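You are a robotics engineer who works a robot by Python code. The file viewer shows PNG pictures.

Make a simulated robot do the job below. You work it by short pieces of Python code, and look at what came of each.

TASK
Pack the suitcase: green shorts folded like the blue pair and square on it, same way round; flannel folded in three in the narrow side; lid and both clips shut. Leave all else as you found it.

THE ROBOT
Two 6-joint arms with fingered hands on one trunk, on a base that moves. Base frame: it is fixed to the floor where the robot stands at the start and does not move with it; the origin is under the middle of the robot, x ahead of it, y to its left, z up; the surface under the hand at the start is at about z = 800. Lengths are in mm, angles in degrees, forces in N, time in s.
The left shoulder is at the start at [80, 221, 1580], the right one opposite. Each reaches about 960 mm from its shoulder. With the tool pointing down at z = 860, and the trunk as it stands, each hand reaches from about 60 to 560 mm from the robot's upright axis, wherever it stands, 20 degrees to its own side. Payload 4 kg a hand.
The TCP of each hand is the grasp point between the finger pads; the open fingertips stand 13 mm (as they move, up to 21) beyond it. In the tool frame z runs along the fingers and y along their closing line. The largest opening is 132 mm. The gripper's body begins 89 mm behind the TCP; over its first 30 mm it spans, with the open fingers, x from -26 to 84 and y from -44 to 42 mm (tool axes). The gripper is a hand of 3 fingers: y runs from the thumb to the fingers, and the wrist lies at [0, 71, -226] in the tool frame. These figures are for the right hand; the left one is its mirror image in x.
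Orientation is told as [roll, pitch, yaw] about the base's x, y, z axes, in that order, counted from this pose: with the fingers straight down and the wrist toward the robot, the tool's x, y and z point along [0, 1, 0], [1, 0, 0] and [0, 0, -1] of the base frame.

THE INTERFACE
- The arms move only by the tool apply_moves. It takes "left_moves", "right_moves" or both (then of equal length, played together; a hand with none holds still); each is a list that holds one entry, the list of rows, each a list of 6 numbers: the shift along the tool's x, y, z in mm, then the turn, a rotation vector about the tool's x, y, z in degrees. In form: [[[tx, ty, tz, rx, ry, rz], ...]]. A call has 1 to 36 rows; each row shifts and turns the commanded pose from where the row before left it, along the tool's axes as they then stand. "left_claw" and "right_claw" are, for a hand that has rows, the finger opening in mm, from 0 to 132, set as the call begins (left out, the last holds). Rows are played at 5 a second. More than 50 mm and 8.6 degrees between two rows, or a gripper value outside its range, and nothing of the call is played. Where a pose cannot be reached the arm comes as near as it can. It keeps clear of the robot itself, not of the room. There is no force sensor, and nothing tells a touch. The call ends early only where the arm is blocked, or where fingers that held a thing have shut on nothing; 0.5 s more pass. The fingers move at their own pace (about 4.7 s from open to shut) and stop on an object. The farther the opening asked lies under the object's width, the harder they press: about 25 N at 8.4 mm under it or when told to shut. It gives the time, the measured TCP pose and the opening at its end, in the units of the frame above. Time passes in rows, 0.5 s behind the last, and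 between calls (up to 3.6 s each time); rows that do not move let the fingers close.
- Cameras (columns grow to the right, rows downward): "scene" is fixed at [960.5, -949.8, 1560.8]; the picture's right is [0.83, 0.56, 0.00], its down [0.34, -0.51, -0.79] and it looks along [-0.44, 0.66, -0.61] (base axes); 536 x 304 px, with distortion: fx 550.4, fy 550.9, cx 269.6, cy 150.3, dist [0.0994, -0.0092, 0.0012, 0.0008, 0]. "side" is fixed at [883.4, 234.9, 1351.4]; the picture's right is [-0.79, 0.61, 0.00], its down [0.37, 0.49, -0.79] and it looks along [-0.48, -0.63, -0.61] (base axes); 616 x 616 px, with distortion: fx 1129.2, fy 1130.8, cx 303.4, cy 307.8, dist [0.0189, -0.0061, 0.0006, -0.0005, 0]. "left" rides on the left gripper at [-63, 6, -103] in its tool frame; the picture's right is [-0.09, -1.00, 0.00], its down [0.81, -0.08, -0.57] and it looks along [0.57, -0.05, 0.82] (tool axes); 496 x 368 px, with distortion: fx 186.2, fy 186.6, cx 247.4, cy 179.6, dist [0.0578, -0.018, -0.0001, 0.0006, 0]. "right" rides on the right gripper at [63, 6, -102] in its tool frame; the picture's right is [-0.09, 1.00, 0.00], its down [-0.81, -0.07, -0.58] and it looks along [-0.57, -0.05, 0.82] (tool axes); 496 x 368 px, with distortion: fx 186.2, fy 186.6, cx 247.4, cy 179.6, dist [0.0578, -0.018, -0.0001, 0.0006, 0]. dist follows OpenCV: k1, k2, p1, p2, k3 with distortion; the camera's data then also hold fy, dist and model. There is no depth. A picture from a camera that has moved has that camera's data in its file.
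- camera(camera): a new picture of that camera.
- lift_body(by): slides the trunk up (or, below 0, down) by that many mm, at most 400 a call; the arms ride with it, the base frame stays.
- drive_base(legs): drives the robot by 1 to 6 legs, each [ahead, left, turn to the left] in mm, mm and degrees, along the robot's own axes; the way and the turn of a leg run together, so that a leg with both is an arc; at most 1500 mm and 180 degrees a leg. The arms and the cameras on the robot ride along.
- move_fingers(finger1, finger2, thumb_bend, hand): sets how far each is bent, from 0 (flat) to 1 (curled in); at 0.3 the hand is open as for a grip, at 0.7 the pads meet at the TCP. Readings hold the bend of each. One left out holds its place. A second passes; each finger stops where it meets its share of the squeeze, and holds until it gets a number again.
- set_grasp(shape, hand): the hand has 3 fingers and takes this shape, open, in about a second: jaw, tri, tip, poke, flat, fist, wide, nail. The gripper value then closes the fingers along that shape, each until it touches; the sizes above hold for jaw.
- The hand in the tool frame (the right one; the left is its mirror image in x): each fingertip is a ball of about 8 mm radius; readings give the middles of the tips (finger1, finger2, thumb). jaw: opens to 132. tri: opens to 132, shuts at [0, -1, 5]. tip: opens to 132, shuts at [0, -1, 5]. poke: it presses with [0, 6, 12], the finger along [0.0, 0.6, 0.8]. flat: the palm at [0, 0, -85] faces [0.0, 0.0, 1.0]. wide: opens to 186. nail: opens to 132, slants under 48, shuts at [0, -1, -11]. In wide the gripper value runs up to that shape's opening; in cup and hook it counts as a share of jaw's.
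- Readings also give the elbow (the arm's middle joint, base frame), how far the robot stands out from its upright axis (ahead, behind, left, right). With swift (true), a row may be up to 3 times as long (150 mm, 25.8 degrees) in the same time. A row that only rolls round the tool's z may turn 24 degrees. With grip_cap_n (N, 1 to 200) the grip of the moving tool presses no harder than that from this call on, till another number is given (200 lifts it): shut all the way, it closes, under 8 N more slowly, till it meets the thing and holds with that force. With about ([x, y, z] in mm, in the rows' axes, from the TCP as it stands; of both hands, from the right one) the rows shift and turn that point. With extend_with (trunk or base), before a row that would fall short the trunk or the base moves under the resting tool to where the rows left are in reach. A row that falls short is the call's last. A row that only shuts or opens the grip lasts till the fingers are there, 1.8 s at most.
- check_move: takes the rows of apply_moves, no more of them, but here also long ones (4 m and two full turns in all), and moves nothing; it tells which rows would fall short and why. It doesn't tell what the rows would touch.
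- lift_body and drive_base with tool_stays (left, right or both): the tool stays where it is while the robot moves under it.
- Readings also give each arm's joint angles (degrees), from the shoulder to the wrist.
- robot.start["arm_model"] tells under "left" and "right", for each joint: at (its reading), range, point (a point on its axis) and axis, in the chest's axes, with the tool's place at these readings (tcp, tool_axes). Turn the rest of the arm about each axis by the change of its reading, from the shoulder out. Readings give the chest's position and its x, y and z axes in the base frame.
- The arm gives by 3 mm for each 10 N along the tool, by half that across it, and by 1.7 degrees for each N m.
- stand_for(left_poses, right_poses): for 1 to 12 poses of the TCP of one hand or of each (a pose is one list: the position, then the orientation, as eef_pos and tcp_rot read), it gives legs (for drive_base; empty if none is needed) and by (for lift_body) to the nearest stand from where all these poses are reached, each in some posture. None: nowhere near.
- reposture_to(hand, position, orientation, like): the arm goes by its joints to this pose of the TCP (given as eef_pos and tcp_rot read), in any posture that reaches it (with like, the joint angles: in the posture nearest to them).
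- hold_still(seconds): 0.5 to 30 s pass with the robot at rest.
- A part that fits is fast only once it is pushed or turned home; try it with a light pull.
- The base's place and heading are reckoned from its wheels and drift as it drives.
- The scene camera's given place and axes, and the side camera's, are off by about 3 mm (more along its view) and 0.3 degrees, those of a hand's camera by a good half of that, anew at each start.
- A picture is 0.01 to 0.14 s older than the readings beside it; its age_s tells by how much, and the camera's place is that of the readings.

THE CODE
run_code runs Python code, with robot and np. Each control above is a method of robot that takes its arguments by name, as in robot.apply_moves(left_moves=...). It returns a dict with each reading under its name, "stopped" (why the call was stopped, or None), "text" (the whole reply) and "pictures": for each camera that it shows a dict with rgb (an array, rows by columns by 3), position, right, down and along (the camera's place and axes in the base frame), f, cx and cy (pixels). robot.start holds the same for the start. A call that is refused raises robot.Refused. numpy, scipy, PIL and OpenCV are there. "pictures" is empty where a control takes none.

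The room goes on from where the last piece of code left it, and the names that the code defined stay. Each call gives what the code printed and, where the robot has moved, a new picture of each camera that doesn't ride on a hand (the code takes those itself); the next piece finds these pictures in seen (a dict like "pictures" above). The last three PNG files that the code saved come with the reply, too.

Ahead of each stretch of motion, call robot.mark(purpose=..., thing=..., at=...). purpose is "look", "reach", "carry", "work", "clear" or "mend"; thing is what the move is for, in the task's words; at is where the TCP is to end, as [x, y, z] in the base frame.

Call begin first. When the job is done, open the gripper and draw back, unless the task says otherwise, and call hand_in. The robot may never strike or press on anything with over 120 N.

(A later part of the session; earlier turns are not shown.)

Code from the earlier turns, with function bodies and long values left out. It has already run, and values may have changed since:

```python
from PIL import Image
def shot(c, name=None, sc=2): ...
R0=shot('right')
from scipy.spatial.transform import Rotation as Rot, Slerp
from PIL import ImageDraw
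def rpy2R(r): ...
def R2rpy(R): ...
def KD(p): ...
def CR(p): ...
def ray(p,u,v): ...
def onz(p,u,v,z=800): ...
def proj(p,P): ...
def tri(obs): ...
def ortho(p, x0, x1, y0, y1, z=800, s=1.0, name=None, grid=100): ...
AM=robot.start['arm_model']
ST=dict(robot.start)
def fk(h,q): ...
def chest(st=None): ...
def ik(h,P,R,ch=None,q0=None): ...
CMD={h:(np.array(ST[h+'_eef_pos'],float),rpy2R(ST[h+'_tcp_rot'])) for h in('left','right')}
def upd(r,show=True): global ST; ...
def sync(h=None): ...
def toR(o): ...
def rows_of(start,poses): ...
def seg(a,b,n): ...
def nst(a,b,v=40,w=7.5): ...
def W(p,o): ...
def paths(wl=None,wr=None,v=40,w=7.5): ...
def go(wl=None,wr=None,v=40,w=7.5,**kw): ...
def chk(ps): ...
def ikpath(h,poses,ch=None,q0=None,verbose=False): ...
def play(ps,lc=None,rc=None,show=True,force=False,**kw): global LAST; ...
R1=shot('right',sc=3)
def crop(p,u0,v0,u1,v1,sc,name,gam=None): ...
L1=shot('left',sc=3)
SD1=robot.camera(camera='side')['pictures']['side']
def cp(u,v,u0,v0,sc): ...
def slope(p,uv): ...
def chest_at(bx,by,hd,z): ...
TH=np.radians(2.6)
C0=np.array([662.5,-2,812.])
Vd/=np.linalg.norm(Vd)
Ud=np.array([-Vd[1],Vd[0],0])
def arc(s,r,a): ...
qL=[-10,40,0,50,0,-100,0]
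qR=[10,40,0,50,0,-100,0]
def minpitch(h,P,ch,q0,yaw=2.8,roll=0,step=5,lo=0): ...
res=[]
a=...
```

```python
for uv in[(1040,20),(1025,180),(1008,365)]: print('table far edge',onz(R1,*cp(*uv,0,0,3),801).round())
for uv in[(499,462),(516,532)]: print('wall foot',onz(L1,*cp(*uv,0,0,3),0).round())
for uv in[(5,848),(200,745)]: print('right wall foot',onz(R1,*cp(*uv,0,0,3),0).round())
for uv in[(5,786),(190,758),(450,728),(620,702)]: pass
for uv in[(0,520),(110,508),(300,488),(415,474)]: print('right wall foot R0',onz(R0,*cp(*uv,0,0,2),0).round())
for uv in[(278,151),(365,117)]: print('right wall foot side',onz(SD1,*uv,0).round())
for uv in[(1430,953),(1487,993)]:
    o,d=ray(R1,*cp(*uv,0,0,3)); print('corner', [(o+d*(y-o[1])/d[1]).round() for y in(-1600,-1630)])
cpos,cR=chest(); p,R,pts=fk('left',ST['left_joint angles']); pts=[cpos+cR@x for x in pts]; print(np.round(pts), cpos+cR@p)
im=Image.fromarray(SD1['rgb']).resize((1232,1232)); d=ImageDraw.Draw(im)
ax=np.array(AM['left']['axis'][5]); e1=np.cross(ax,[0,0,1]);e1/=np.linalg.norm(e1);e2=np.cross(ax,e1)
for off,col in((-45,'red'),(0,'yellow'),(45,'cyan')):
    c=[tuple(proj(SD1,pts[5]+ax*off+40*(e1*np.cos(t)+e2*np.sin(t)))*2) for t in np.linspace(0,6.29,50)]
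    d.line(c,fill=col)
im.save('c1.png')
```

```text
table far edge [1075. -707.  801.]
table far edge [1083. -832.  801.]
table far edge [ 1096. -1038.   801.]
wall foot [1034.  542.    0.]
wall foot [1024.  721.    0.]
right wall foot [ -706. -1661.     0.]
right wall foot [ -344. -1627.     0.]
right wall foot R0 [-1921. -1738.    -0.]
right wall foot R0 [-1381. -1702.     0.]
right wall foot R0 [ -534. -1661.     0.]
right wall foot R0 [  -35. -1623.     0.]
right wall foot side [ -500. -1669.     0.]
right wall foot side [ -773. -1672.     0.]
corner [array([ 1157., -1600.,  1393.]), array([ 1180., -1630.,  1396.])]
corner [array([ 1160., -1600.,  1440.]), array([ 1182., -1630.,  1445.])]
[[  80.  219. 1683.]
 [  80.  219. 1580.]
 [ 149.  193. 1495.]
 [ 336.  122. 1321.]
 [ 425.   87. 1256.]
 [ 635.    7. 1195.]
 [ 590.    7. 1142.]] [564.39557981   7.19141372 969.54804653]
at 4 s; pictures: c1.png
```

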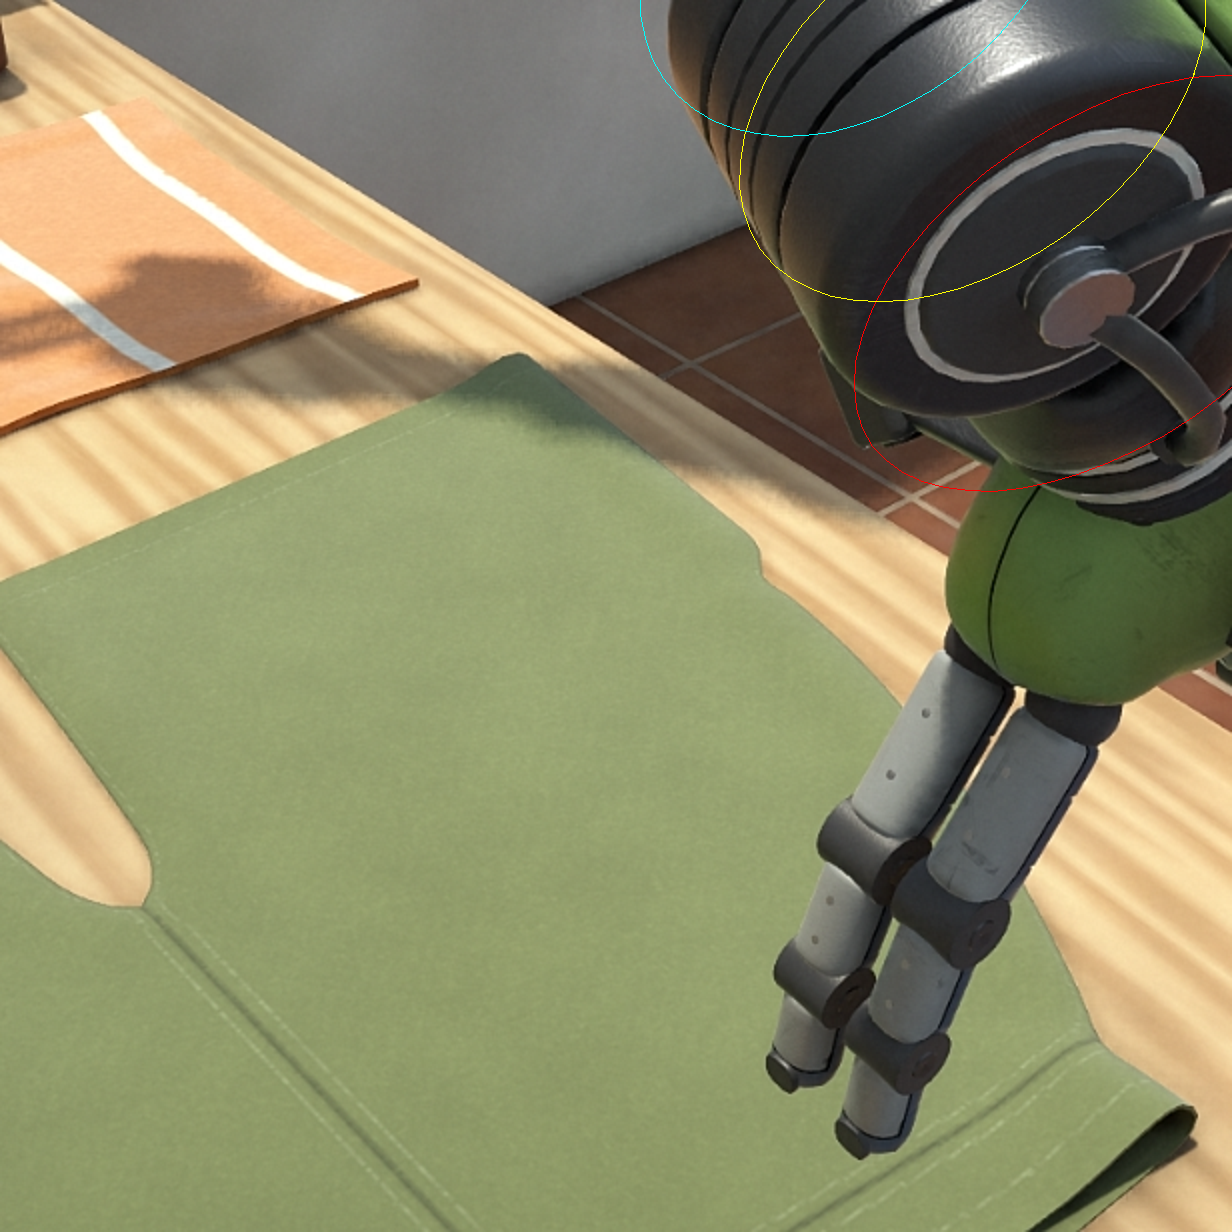

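```python
YAW=2.8
def rel_now(P,R,ch_future):
    cf,Rf=ch_future; c,Rc=chest(); M=Rc@Rf.T
    return (c+M@(np.array(P,float)-cf), M@toR(R))
def pt(s,u,z): 
    p=C0+Vd*s+Ud*u; p[2]=z; return p
for by,hd,cz in[(-350,15,1420),(-340,15,1410),(-340,17,1410)]:
    ch=chest_at(310,by,hd,cz); print(by,hd,cz)
    for h,s,u,q0 in(('left',28,170,qL),('right',465,285,qR)):
        print(h,[minpitch(h,pt(s,u-du,z),ch,q0,step=2) for du,z in[(0,815),(0,840),(10,870),(40,915)]], ik(h,pt(s,u,815),rpy2R([0,-8,YAW]),ch,q0))
for cz in(1420,1500,1580):
  for bx in (310,60):
    ch=chest_at(bx,-350-(310-bx)*.048,15,cz); print(cz,bx)
    for h,s,r,q0 in(('left',28,175,qL),('right',465,290,qR)):
        print('  ',h,[minpitch(h,arc(s,r,a),ch,q0) for a in(15,30,45,60,75,90,120,150,180)])
```

```text
-350 15 1420
left [-18, -24, -30, -38] (array([  -4.89787303,   29.88391205,    0.        ,   53.87808182,
         -4.29050111, -115.        ,   -8.11906556]), 12.162008807229672)
right [0, -22, -28, -38] (array([   5.74613774,   33.02074037,    0.        ,   50.18691655,
          3.77527233, -114.99948082,    7.06977383]), 0.0013487132423228515)
-340 15 1410
left [-20, -26, -32, -40] (array([  -5.90103632,   30.22743909,    0.        ,   53.82461835,
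         -3.71783781, -115.        ,   -7.07668125]), 21.313968489322566)
right [-18, -24, -30, -40] (array([   6.71640526,   33.63905193,    0.        ,   49.69608988,
          3.22083347, -115.        ,    6.06057859]), 8.876814541820073)
-340 17 1410
left [-20, -26, -32, -40] (array([  -8.11077336,   31.63436347,    0.        ,   52.09025302,
         -3.58712329, -115.        ,   -6.79794341]), 16.671928967914777)
right [-18, -24, -32, -40] (array([   9.09298919,   32.56878038,    0.        ,   50.91845702,
          3.00614808, -115.        ,    5.67380034]), 13.466561562063822)
1420 310
   left [-30, -35, -45, -45, -50, -50, -45, -30, -20]
   right [-35, -45, -55, -60, None, None, None, None, 0]
1420 60
   left [-60, -40, -30, -20, -40, -45, -45, -40, -25]
   right [-60, -35, -20, -50, -60, -65, -75, -40, -20]
1500 310
   left [0, -20, -30, -35, -40, -40, -30, -20, -5]
   right [0, -35, -45, -50, -50, -75, None, -5, 0]
1500 60
   left [None, -65, -40, -25, -15, -30, -35, -25, -5]
   right [None, -45, -25, -40, -50, -55, -50, -30, -10]
1580 310
   left [-15, -5, -15, -25, -25, -25, -20, -10, 0]
   right [-15, -15, -30, -40, -40, -40, -25, 0, 0]
1580 60
   left [None, None, None, -40, -25, -10, -15, 0, -5]
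   right [None, None, -35, -15, -35, -45, -40, -20, 0]
at 4 s; pictures: none, as the robot has not moved
```

```python
for bx,by,hd in[(310,-350,15),(325,-350,13)]:
  for cz in(1450,1470,1490,1510):
    ch=chest_at(bx,by,hd,cz); print(bx,by,hd,cz)
    for h,s,u,q0 in(('left',28,170,qL),('right',465,285,qR)):
        q,e=ik(h,pt(s,u,812),rpy2R([0,-8,YAW]),ch,q0)
        print('  ',h,[minpitch(h,pt(s,u-du,z),ch,q0,step=2) for du,z in[(0,812),(0,840),(10,870),(40,915)]], q.round(),round(e,1))
```

```text
310 -350 15 1450
   left [0, -16, -24, -34] [  -5.   30.    0.   49.   -4. -111.   -8.] 0.0
   right [-4, 0, -22, -34] [   6.   36.    0.   40.    4. -107.    7.] 0.0
310 -350 15 1470
   left [-2, 0, -20, -30] [  -5.   32.    0.   43.   -4. -106.   -7.] 0.0
   right [-6, -2, -18, -30] [   6.   39.    0.   30.    3. -101.    6.] 0.0
310 -350 15 1490
   left [-6, 0, -14, -28] [  -5.   35.    0.   34.   -4. -101.   -7.] 0.0
   right [-10, -6, 0, -26] [  6.  46.   0.  12.   3. -90.   5.] 2.5
310 -350 15 1510
   left [-8, -4, 0, -24] [ -5.  42.   0.  16.  -4. -90.  -6.] 0.0
   right [-14, -8, -2, -22] [  6.  45.   0.  12.   3. -87.   5.] 12.8
325 -350 13 1450
   left [-10, -18, -26, -34] [  -2.   25.    0.   57.   -5. -114.   -8.] 0.0
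   right [-2, -12, -24, -34] [   3.   34.    0.   43.    4. -109.    7.] 0.0
325 -350 13 1470
   left [0, -14, -22, -32] [  -2.   26.    0.   52.   -4. -110.   -8.] 0.0
   right [-4, 0, -18, -30] [   3.   36.    0.   35.    4. -103.    7.] 0.0
325 -350 13 1490
   left [0, 0, -18, -28] [  -2.   28.    0.   46.   -4. -106.   -8.] 0.0
   right [-8, -4, -10, -26] [  3.  41.   0.  22.   4. -95.   6.] 0.0
325 -350 13 1510
   left [-4, 0, -12, -24] [  -2.   31.    0.   38.   -4. -100.   -7.] 0.0
   right [-12, -6, 0, -22] [  3.  45.   0.  12.   4. -88.   6.] 8.1
at 4 s; pictures: none, as the robot has not moved
```

```python
chF=chest_at(320,-350,14,1475)
wl=rel_now(pt(28,130,915),[0,-34,YAW],chF); wr=rel_now(pt(465,240,915),[0,-34,YAW],chF)
print(wl[0],R2rpy(wl[1]),wr[0],R2rpy(wr[1]))
def mid(a,b,f,dp=0,dz=0):
    p,r=seg(a,b,100)[int(f*100)-1]; return (p+[0,0,dz],Rot.from_euler('y',dp,degrees=True).as_matrix()@r)
ps=paths([mid(CMD['left'],wl,.5,-4),wl],[mid(CMD['right'],wr,.5,-12),wr],v=48)
for h in ps: print(ikpath(h,ps[h])[1].round(1))
robot.mark(purpose='reach',thing='green shorts (far leg edge)',at=[975,-452,815])
play(ps,lc=66,rc=66)
print(ST['left_fingertips'],ST['right_fingertips'],ST['left_bend'])
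def drive(legs,**kw):
    r=robot.drive_base(legs=legs,**kw); upd(r,False); sync(); upd(r); 
    print([l for l in r['text'].split('\n') if not any(l.startswith(k) for k in('t:','left_','right_','trunk travel','robot x','chest '))]); return r
def lift(by,**kw):
    r=robot.lift_body(by=by,**kw); upd(r,False); sync(); upd(r); return r
a=Rot.from_euler('z',-7,degrees=True).apply([300,0,0])/0.9975
drive([[20,-350,0],[float(a[0]),float(a[1]),14]])
```

```text
[ 538.86804671  201.2322498  1019.57067647] [  0.05831574 -33.97872966 -11.23266666] [ 561.68548773 -248.8226881  1019.16106488] [  0.05831574 -33.97872966 -11.23266666]
[ 1.4  9.3 13.  12.9  9.6  3.9  1.3  0.   0.   0.   0.   0. ]
[0.  0.7 4.1 1.6 0.  0.  0.  0.  0.  0.  0.  0. ]
NOT PLAYED left [ 1.4  9.3 13.  12.9  9.6  3.9  1.3  0.   0.   0.   0.   0. ]
Traceback (most recent call last):
  File "code16", line 10, in <module>
    play(ps,lc=66,rc=66)
    ~~~~^^^^^^^^^^^^^^^^
  File "code5", line 9, in play
    if es.max()>1.0: print('NOT PLAYED',h,es.round(1)); raise RuntimeError('reach')
                                                        ^^^^^^^^^^^^^^^^^^^^^^^^^^^
RuntimeError: reach
at 4 s; pictures: none, as the robot has not moved
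```

```python
def fkw(h,q,ch=None):
    c,Rc=ch or chest(); p,R,_=fk(h,q); return (c+Rc@p,Rc@R)
def jseg(h,a,b,n,q0=None,ch=None,qb0=None):
    qa,ea=ik(h,*a,ch,q0); qb,eb=ik(h,*b,ch,qa if qb0 is None else qb0)
    if eb>1: print('target unreachable',h,b[0],eb)
    A=fkw(h,qa,ch);B=fkw(h,qb,ch); out=[]
    for k in range(1,n+1):
        f=k/n; p,R=fkw(h,qa+(qb-qa)*f,ch)
        out.append((p+(a[0]-A[0])*(1-f)+(b[0]-B[0])*f,R))
    out[-1]=b
    return out,qb
def steps(start,ps):
    r=np.array(rows_of(start,ps)); return np.linalg.norm(r[:,:3],axis=1).max(),np.linalg.norm(r[:,3:],axis=1).max()
def jpaths(wl=None,wr=None,v=46,w=8):
    ws={h:x for h,x in(('left',wl),('right',wr)) if x}
    out={h:[] for h in ws}; cur={h:CMD[h] for h in ws}; qs={h:None for h in ws}
    for i in range(len(next(iter(ws.values())))):
        n=max(nst(cur[h],ws[h][i],v,w) for h in ws)
        while True:
            sg={h:jseg(h,cur[h],ws[h][i],n,qs[h]) for h in ws}
            st=[steps(cur[h],sg[h][0]) for h in ws]
            if all(s[0]<=min(49.5,v*1.07) and s[1]<=8.5 for s in st): break
            n+=1
        for h in ws: out[h]+=sg[h][0]; cur[h]=ws[h][i]; qs[h]=sg[h][1]
    return out
def showp(ps,k=1):
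    for h in ps:
        print(h,len(ps[h]))
        for p,R in ps[h][::-1][::k][::-1]: print('  ',p.round(),R2rpy(R).round())
ps=jpaths([wl],[wr]); showp(ps,3)
robot.mark(purpose='reach',thing='green shorts (far leg edge)',at=[975,-452,815])
play(ps,lc=66,rc=66)
print(ST['left_fingertips'],ST['right_fingertips'],ST['left_bend'])
def drive(legs,**kw):
    r=robot.drive_base(legs=legs,**kw); upd(r,False); sync(); upd(r); 
    print([l for l in r['text'].split('\n') if not any(l.startswith(k) for k in('t:','left_','right_','trunk travel','robot x','chest '))]); return r
def lift(by,**kw):
    r=robot.lift_body(by=by,**kw); upd(r,False); sync(); upd(r); return r
a=Rot.from_euler('z',-7,degrees=True).apply([300,0,0])/0.9975
drive([[20,-350,0],[float(a[0]),float(a[1]),14]])
```

```text
left 15
   [584.  43. 958.] [-3. -7. -2.]
   [590.  83. 958.] [ -4. -14.  -3.]
   [584. 124. 969.] [ -5. -21.  -5.]
   [566. 164. 989.] [ -3. -28.  -8.]
   [ 539.  201. 1020.] [  0. -34. -11.]
right 15
   [ 595. -679. 1146.] [ -1. -31.  -6.]
   [ 635. -564. 1100.] [ -1. -32.  -7.]
   [ 642. -448. 1063.] [ -1. -33.  -8.]
   [ 615. -340. 1036.] [ -1. -34. -10.]
   [ 562. -249. 1019.] [  0. -34. -11.]
TEXT ["left joints allow a turn about the tool's z of: [150.0, -180.0]", "right joints allow a turn about the tool's z of: [150.0, -180.0]"]
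t 8.6 stopped None base [0.2, 0.7, -0.0] chest [3.1, -0.1, 1579.5]
  left [535.7, 202.3, 1020.2] [-0.2, -33.9, -11.1] w 65.4 q [-0.7, 1.2, 0.0, 102.2, -1.0, -109.3, -10.8] dcmd [-3.2  1.1  0.6]
  right [560.2, -247.6, 1019.8] [-0.1, -33.6, -10.6] w 64.6 q [1.9, 5.1, 0.0, 97.6, 0.9, -108.9, 9.0] dcmd [-1.5  1.2  0.6]
[[-12.2, 40.7, 4.7], [13.5, 41.7, 5.2], [-0.1, -42.2, 4.1]] [[12.0, 41.2, 5.5], [-13.0, 40.7, 4.9], [-0.3, -40.8, 4.1]] [0.5, 0.5, 0.5]
t 13.5 stopped None base [316.2, -343.7, 14.9] chest [321.1, -341.5, 1579.5]
  left [784.0, -9.8, 1019.7] [-0.2, -33.9, 3.7] w 65.4 q [-0.7, 1.3, 0.0, 102.1, -1.0, -109.3, -10.8] dcmd [0. 0. 0.]
  right [922.4, -438.7, 1019.2] [-0.2, -33.6, 4.2] w 64.6 q [2.0, 5.1, 0.0, 97.6, 0.9, -108.9, 9.0] dcmd [0. 0. 0.]
['stands out: [610.0, 290.0, 290.0, 300.0]']
at 13 s; pictures: scene, side
```

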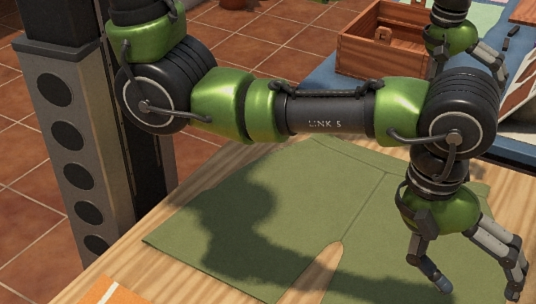

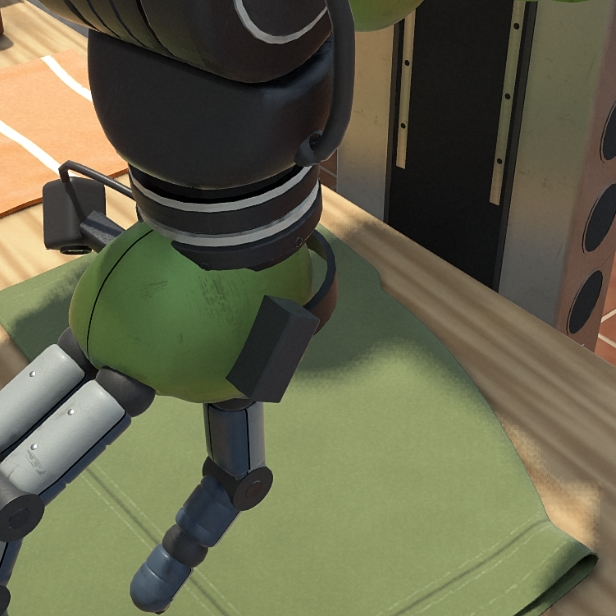

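```python
def cam(c): return robot.camera(camera=c)['pictures'][c]
La,Ra=cam('left'),cam('right')
lift(-100)
Lb,Rb=cam('left'),cam('right')
def hcat(ims,name):
    Wd=sum(i.width for i in ims);H=max(i.height for i in ims); o=Image.new('RGB',(Wd,H)); x=0
    for i in ims: o.paste(i,(x,0)); x+=i.width
    o.save(name); return o
def big(p,sc=2): return Image.fromarray(p['rgb']).resize((p['rgb'].shape[1]*sc,p['rgb'].shape[0]*sc),Image.BICUBIC)
hcat([big(Lb),big(Rb)],'c1.png')
hcat([ortho(p,640,1100,-620,-280,z=808,s=2,grid=50) for p in(Ra,Rb)],'o1.png')
hcat([ortho(p,600,1000,-220,120,z=808,s=2,grid=50) for p in(La,Lb)],'o2.png')
```

```text
t 15.3 stopped None base [316.1, -343.7, 14.9] chest [319.0, -342.1, 1480.0]
  left [782.6, -10.1, 920.9] [-0.2, -34.0, 3.7] w 65.4 q [-0.7, 1.3, 0.0, 102.1, -1.0, -109.2, -10.9] dcmd [0. 0. 0.]
  right [920.9, -438.9, 920.5] [-0.1, -33.6, 4.2] w 64.6 q [1.9, 5.1, 0.0, 97.7, 0.9, -109.0, 9.0] dcmd [0. 0. 0.]
at 15 s; pictures: scene, side, c1.png, o1.png, o2.png
```

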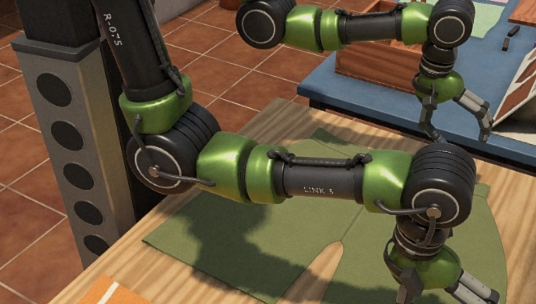

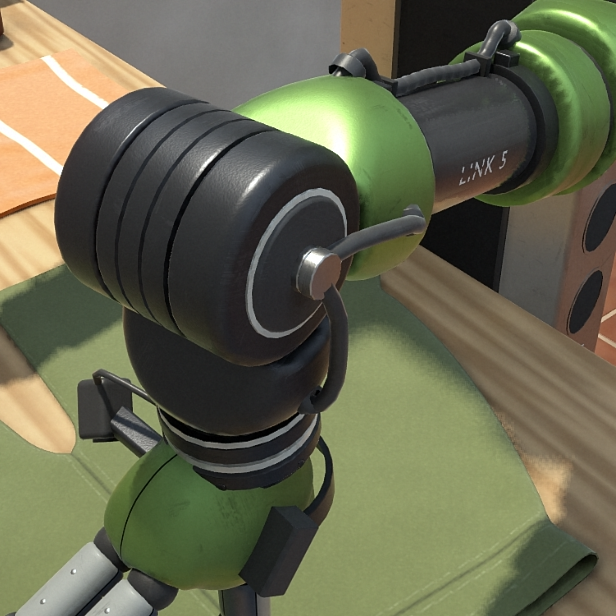

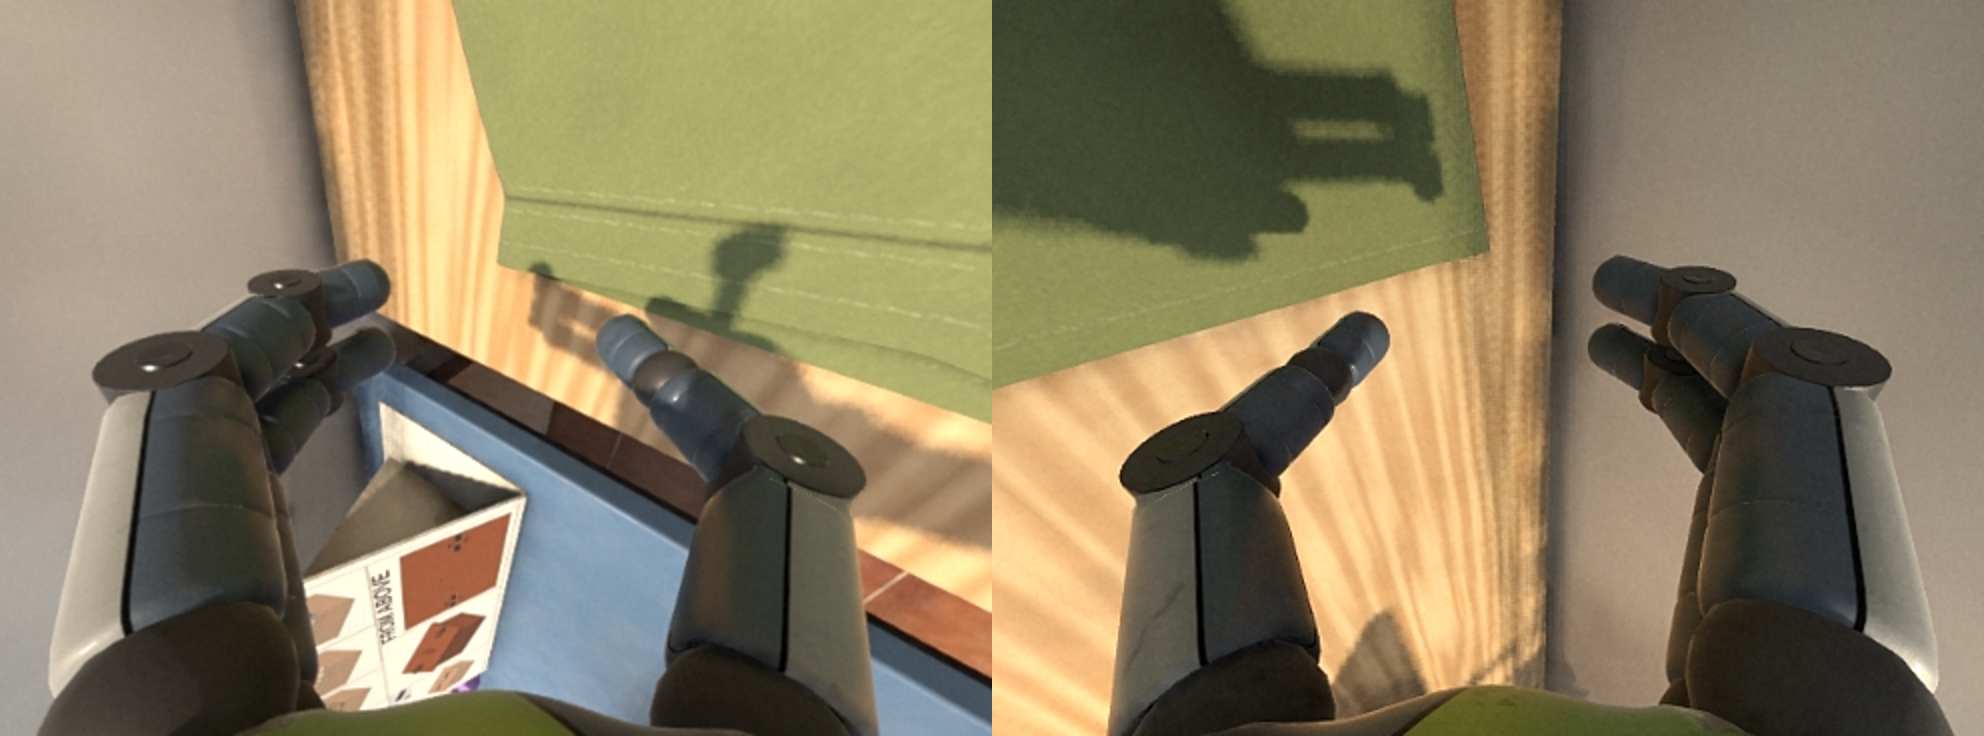

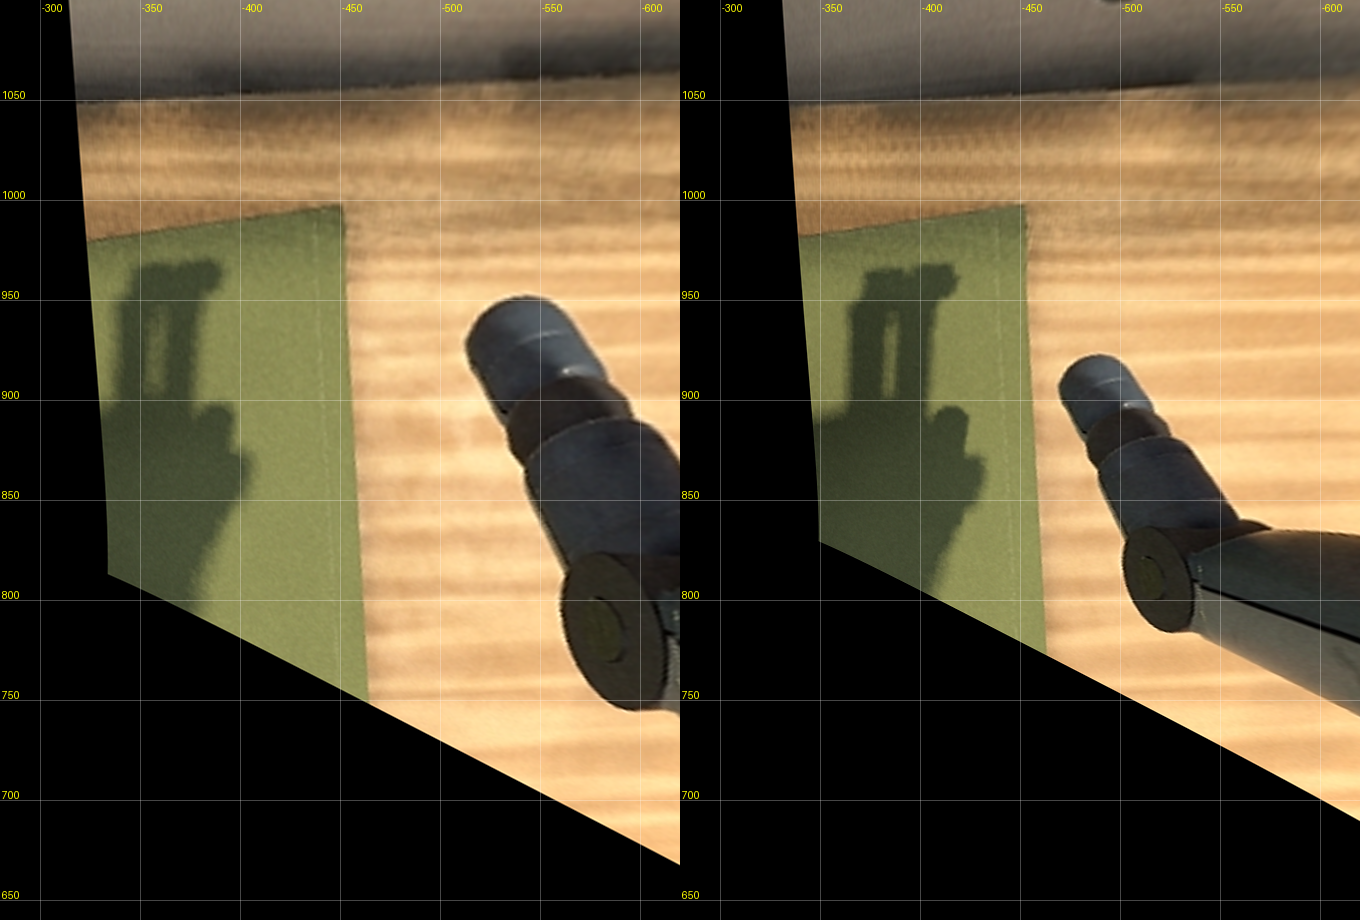

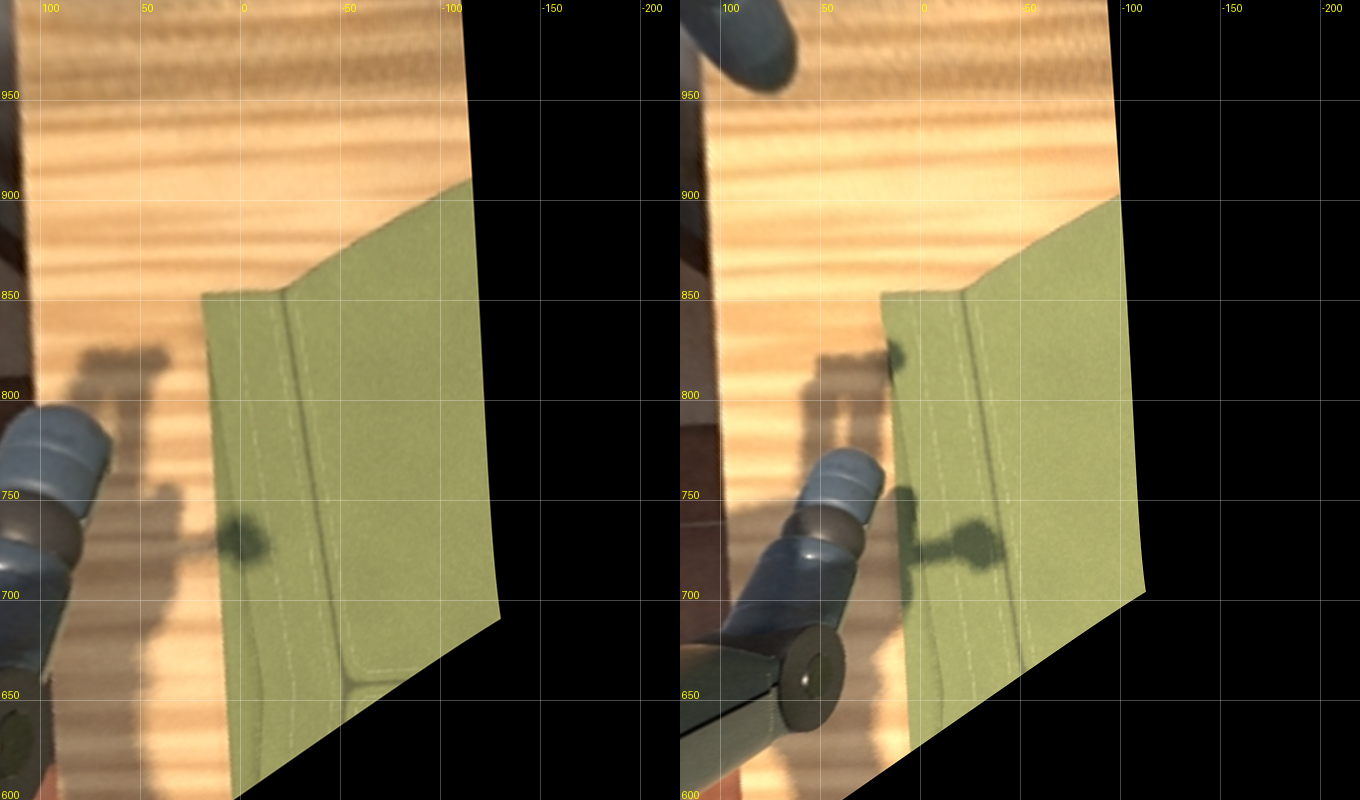

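```python
def fing(h,f=None,t=None,show=True,f1=None,f2=None):
    a={'hand':h}
    if f is not None: a['finger1']=f;a['finger2']=f
    if f1 is not None: a['finger1']=f1
    if f2 is not None: a['finger2']=f2
    if t is not None: a['thumb_bend']=t
    r=robot.move_fingers(**a); upd(r,False)
    if show: tips(h)
    return r
def tips(h):
    P=np.array(ST[h+'_eef_pos']);R=rpy2R(ST[h+'_tcp_rot']);T=np.array(ST[h+'_fingertips'])
    print(h,'t',ST['t'],'bend',ST[h+'_bend'],'w',ST[h+'_gripper_width'],'tool',T.tolist(),'world',(P+T@R.T).round(1).tolist(),'dcmd',(P-CMD[h][0]).round(1))
    return P+T@R.T
robot.mark(purpose='reach',thing='green shorts (far leg edge)',at=[963,-428,815])
fing('right',0.47,0.77)
big(cam('right')).save('c1.png')
```

```text
right t 17.2 bend [0.47, 0.47, 0.77] w 31.5 tool [[11.6, 46.5, 5.0], [-11.8, 45.9, 5.1], [-0.1, 1.3, -0.7]] world [[961.9, -424.8, 941.2], [963.2, -448.2, 940.8], [922.1, -439.4, 920.9]] dcmd [ 0.5 -0.5 -0.9]
at 17 s; pictures: scene, side, c1.png
```

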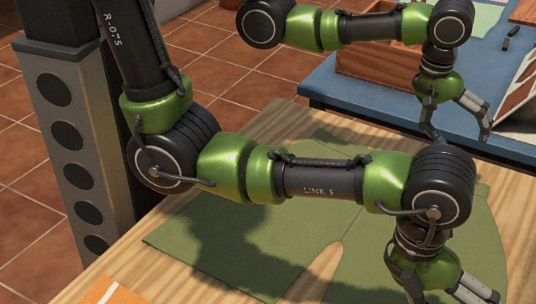

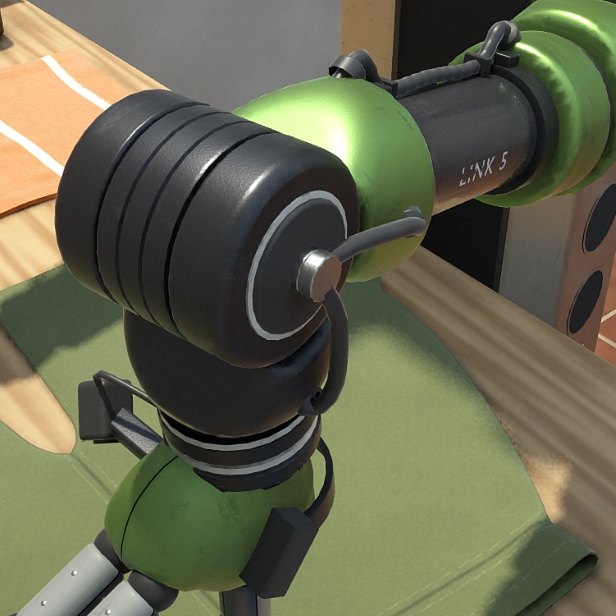

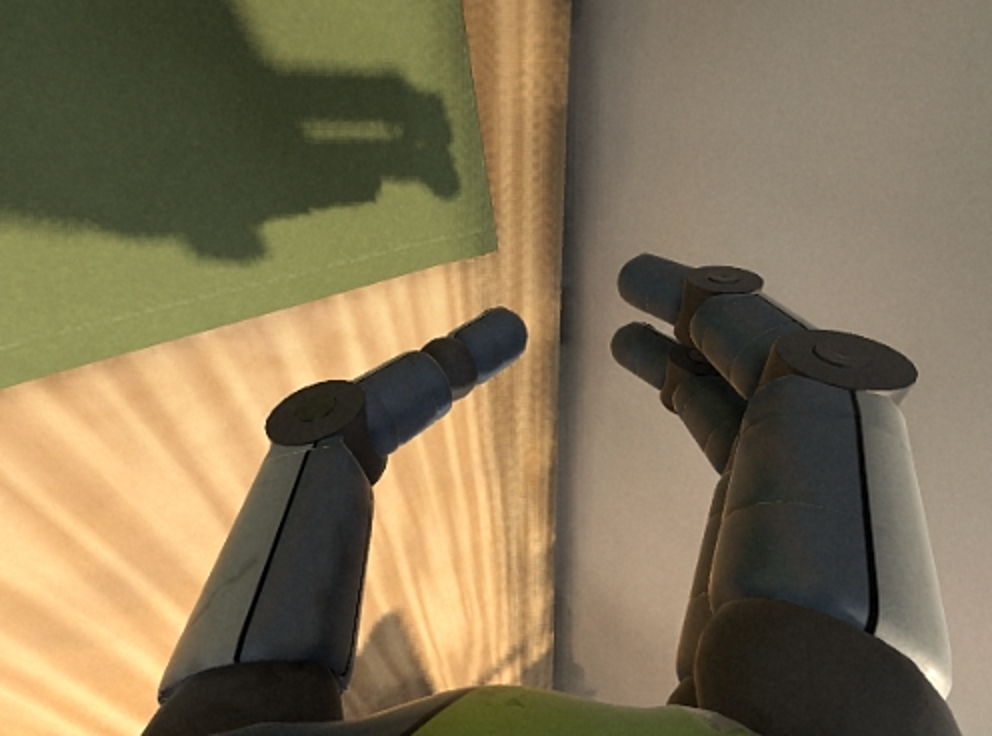

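```python
fing('left',0.47,0.77)
YAW=3.3
ps=jpaths([W([822,-3,836],[0,-5,YAW])],[W([962,-427,836],[0,-7,YAW+2])],v=25,w=6); showp(ps)
play(ps)
tips('left');tips('right')
Lc,Rc_=cam('left'),cam('right')
hcat([big(Lc),big(Rc_)],'c1.png')
hcat([ortho(Lc,760,920,-80,60,z=812,s=4,grid=20),ortho(Rc_,920,1080,-500,-360,z=810,s=4,grid=20)],'o1.png')
```

```text
left t 19.0 bend [0.47, 0.47, 0.77] w 31.4 tool [[-12.0, 45.6, 4.7], [12.5, 45.3, 5.3], [0.1, 0.8, -1.3]] world [[824.6, -19.2, 942.2], [823.2, 5.3, 941.4], [783.4, -9.7, 922.1]] dcmd [ 0.9  0.3 -0.3]
left 7
   [794.  -7. 900.] [ -0. -30.   4.]
   [804.  -5. 881.] [ -0. -26.   4.]
   [811.  -4. 866.] [ -0. -22.   4.]
   [817.  -3. 854.] [ -0. -17.   4.]
   [821.  -3. 845.] [ -0. -13.   4.]
   [822.  -3. 839.] [-0. -9.  3.]
   [822.  -3. 836.] [ 0. -5.  3.]
right 7
   [ 934. -435.  899.] [ -0. -30.   5.]
   [ 945. -433.  881.] [ -0. -26.   5.]
   [ 954. -430.  866.] [ -0. -22.   5.]
   [ 960. -429.  854.] [ -0. -18.   5.]
   [ 963. -428.  845.] [ -0. -15.   5.]
   [ 964. -427.  839.] [ -0. -11.   5.]
   [ 962. -427.  836.] [ 0. -7.  5.]
TEXT ["left joints allow a turn about the tool's z of: [160.0, -180.0]", "right joints allow a turn about the tool's z of: [160.0, -180.0]"]
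t 21.0 stopped None base [316.1, -343.7, 14.9] chest [320.7, -341.8, 1480.1]
  left [823.1, -3.0, 835.7] [0.1, -4.7, 3.1] w 31.4 q [-3.4, 29.5, 0.0, 49.3, -5.3, -113.5, -8.8] dcmd [ 1.1  0.  -0.3]
  right [963.6, -427.5, 834.3] [0.0, -7.0, 5.3] w 31.7 q [3.4, 34.3, 0.0, 41.2, 3.5, -108.1, 6.3] dcmd [ 1.6 -0.5 -1.7]
left t 21.0 bend [0.47, 0.47, 0.77] w 31.4 tool [[-12.0, 45.6, 4.7], [12.5, 45.3, 5.3], [0.1, 0.8, -1.3]] world [[869.5, -12.5, 834.7], [867.9, 12.0, 834.2], [823.8, -2.9, 837.1]] dcmd [ 1.1  0.  -0.3]
right t 21.0 bend [0.47, 0.47, 0.77] w 31.7 tool [[11.6, 46.5, 5.0], [-11.8, 45.9, 5.1], [-0.1, 1.3, -0.7]] world [[1009.1, -411.6, 835.0], [1010.7, -435.0, 834.8], [964.8, -427.5, 835.2]] dcmd [ 1.6 -0.5 -1.7]
at 21 s; pictures: scene, side, c1.png, o1.png
```

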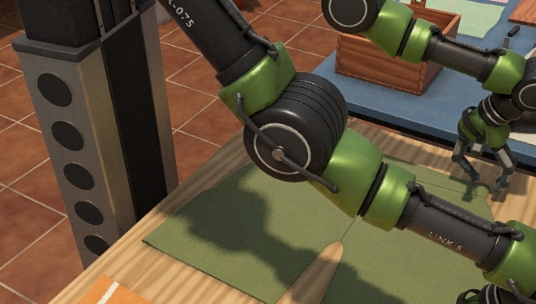

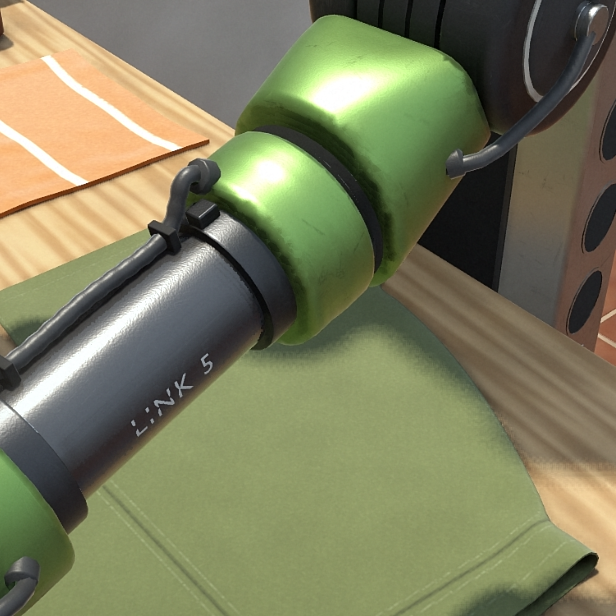

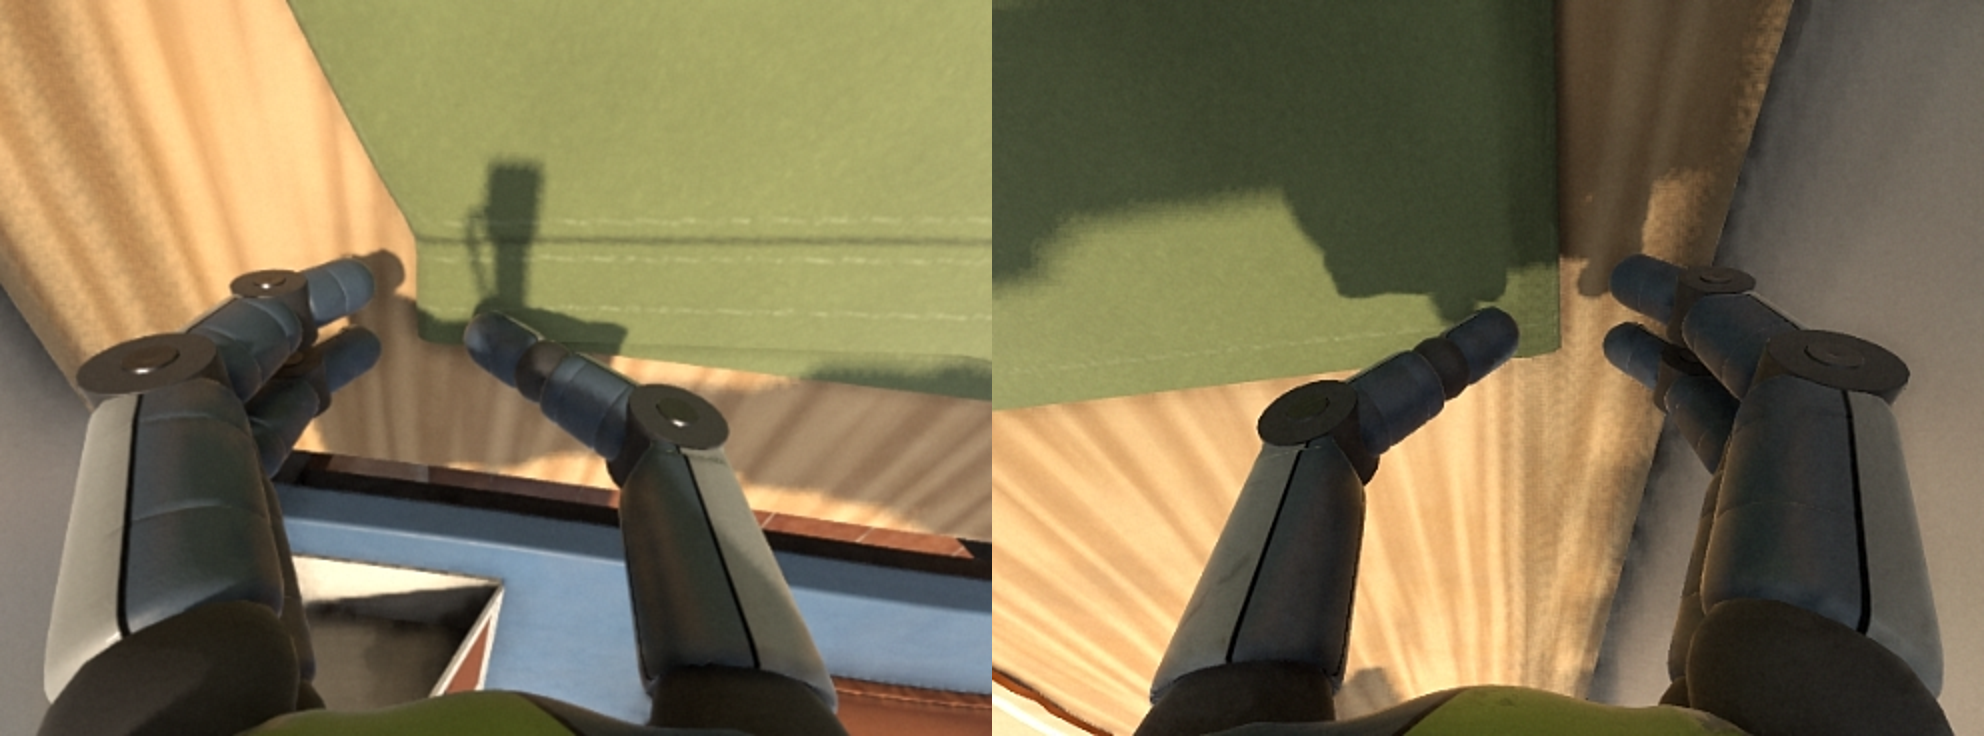

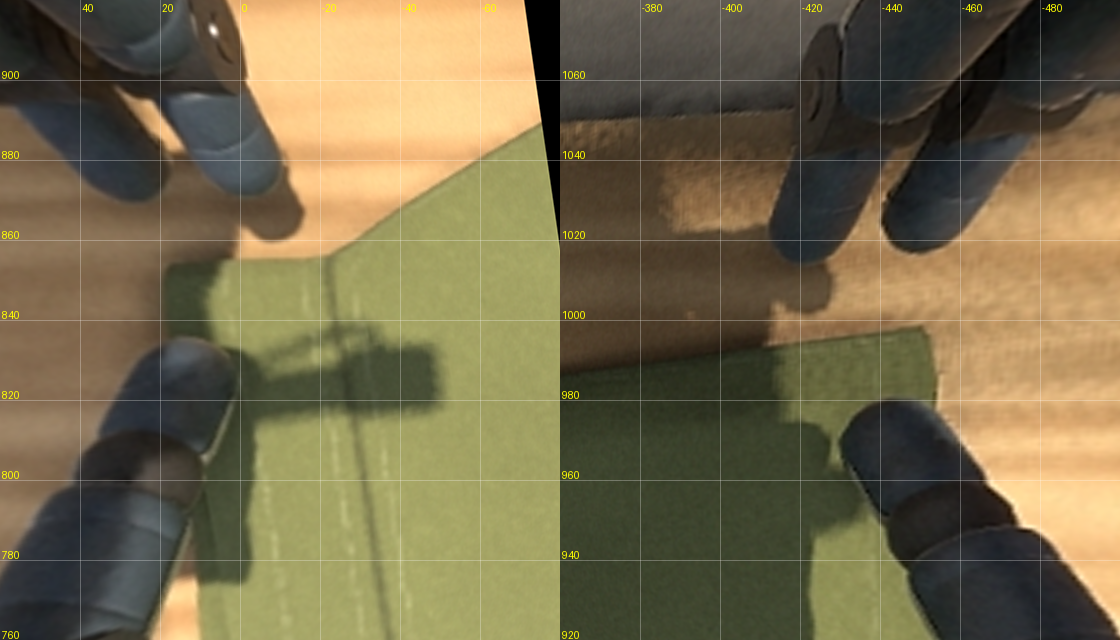

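```python
go([W([821,-3,818],[0,-4,YAW]),W([821,-3,811.5],[0,-4,YAW])],[W([960,-428,819],[0,-5,YAW+2]),W([960,-428,812.5],[0,-5,YAW+2])],v=10)
tips('left');tips('right')
Lc,Rc_=cam('left'),cam('right')
def zoom(p,sc=5,box=(160,90,340,230)): return Image.fromarray(p['rgb'][box[1]:box[3],box[0]:box[2]]).resize(((box[2]-box[0])*sc,(box[3]-box[1])*sc),Image.BICUBIC)
hcat([zoom(Lc),zoom(Rc_)],'c1.png')
```

```text
TEXT ["left joints allow a turn about the tool's z of: [160.0, -180.0]", "right joints allow a turn about the tool's z of: [160.0, -180.0]"]
t 22.3 stopped None base [316.1, -343.7, 14.9] chest [320.5, -341.7, 1480.1]
  left [822.9, -2.9, 811.3] [-0.2, -4.3, 3.1] w 30.8 q [-3.4, 32.4, 0.0, 39.8, -5.0, -107.4, -8.4] dcmd [ 1.9  0.1 -0.2]
  right [962.4, -428.2, 810.5] [-0.2, -5.1, 5.3] w 31.4 q [3.4, 42.1, 0.0, 22.0, 3.3, -98.6, 5.6] dcmd [ 2.4 -0.2 -2. ]
left t 22.3 bend [0.47, 0.47, 0.78] w 30.8 tool [[-12.0, 45.6, 4.7], [12.5, 45.3, 5.3], [-0.2, 1.9, -1.1]] world [[869.3, -12.4, 810.1], [867.7, 12.0, 809.4], [824.7, -3.0, 812.5]] dcmd [ 1.9  0.1 -0.2]
right t 22.3 bend [0.47, 0.47, 0.77] w 31.4 tool [[11.6, 46.5, 5.0], [-11.8, 45.9, 5.1], [-0.1, 1.3, -0.7]] world [[1007.9, -412.3, 809.6], [1009.5, -435.7, 809.5], [963.6, -428.2, 811.3]] dcmd [ 2.4 -0.2 -2. ]
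at 22 s; pictures: scene, side, c1.png
```

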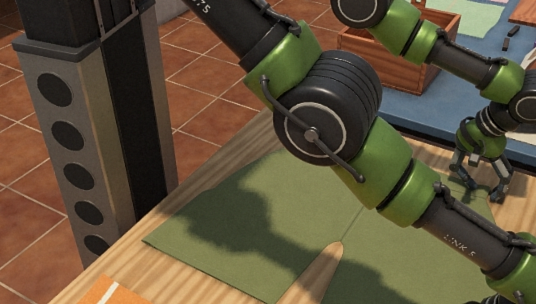

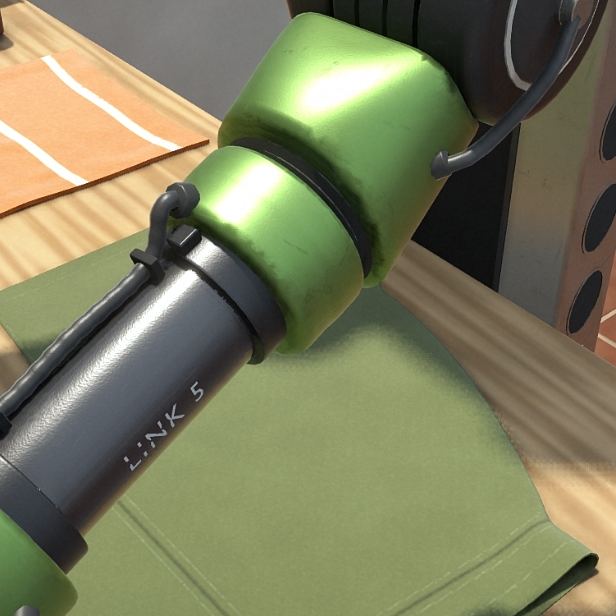

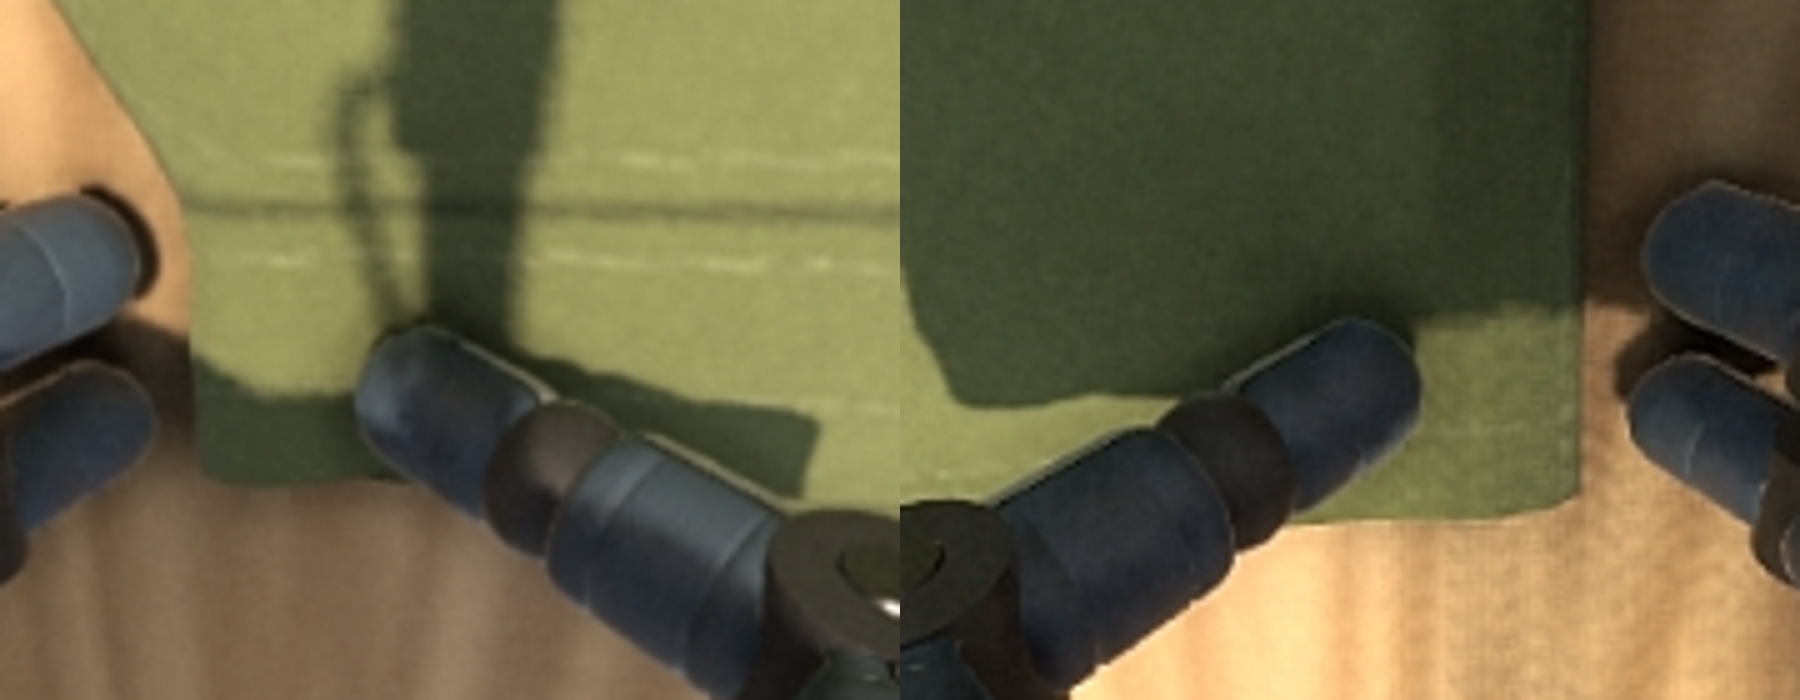

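```python
fing('left',0.8)
Lc=cam('left'); S=cam('scene')
hcat([zoom(Lc),zoom(S,8,(440,130,536,220))],'c1.png')
```

```text
left t 23.7 bend [0.7, 0.7, 0.77] w 3.4 tool [[-11.7, 11.0, -0.4], [11.4, 11.3, 0.1], [-0.8, -2.8, 0.1]] world [[835.7, -14.6, 814.1], [834.7, 8.5, 813.5], [821.4, -4.4, 812.5]] dcmd [ 3.1 -0.5  1.3]
at 24 s; pictures: scene, side, c1.png
```

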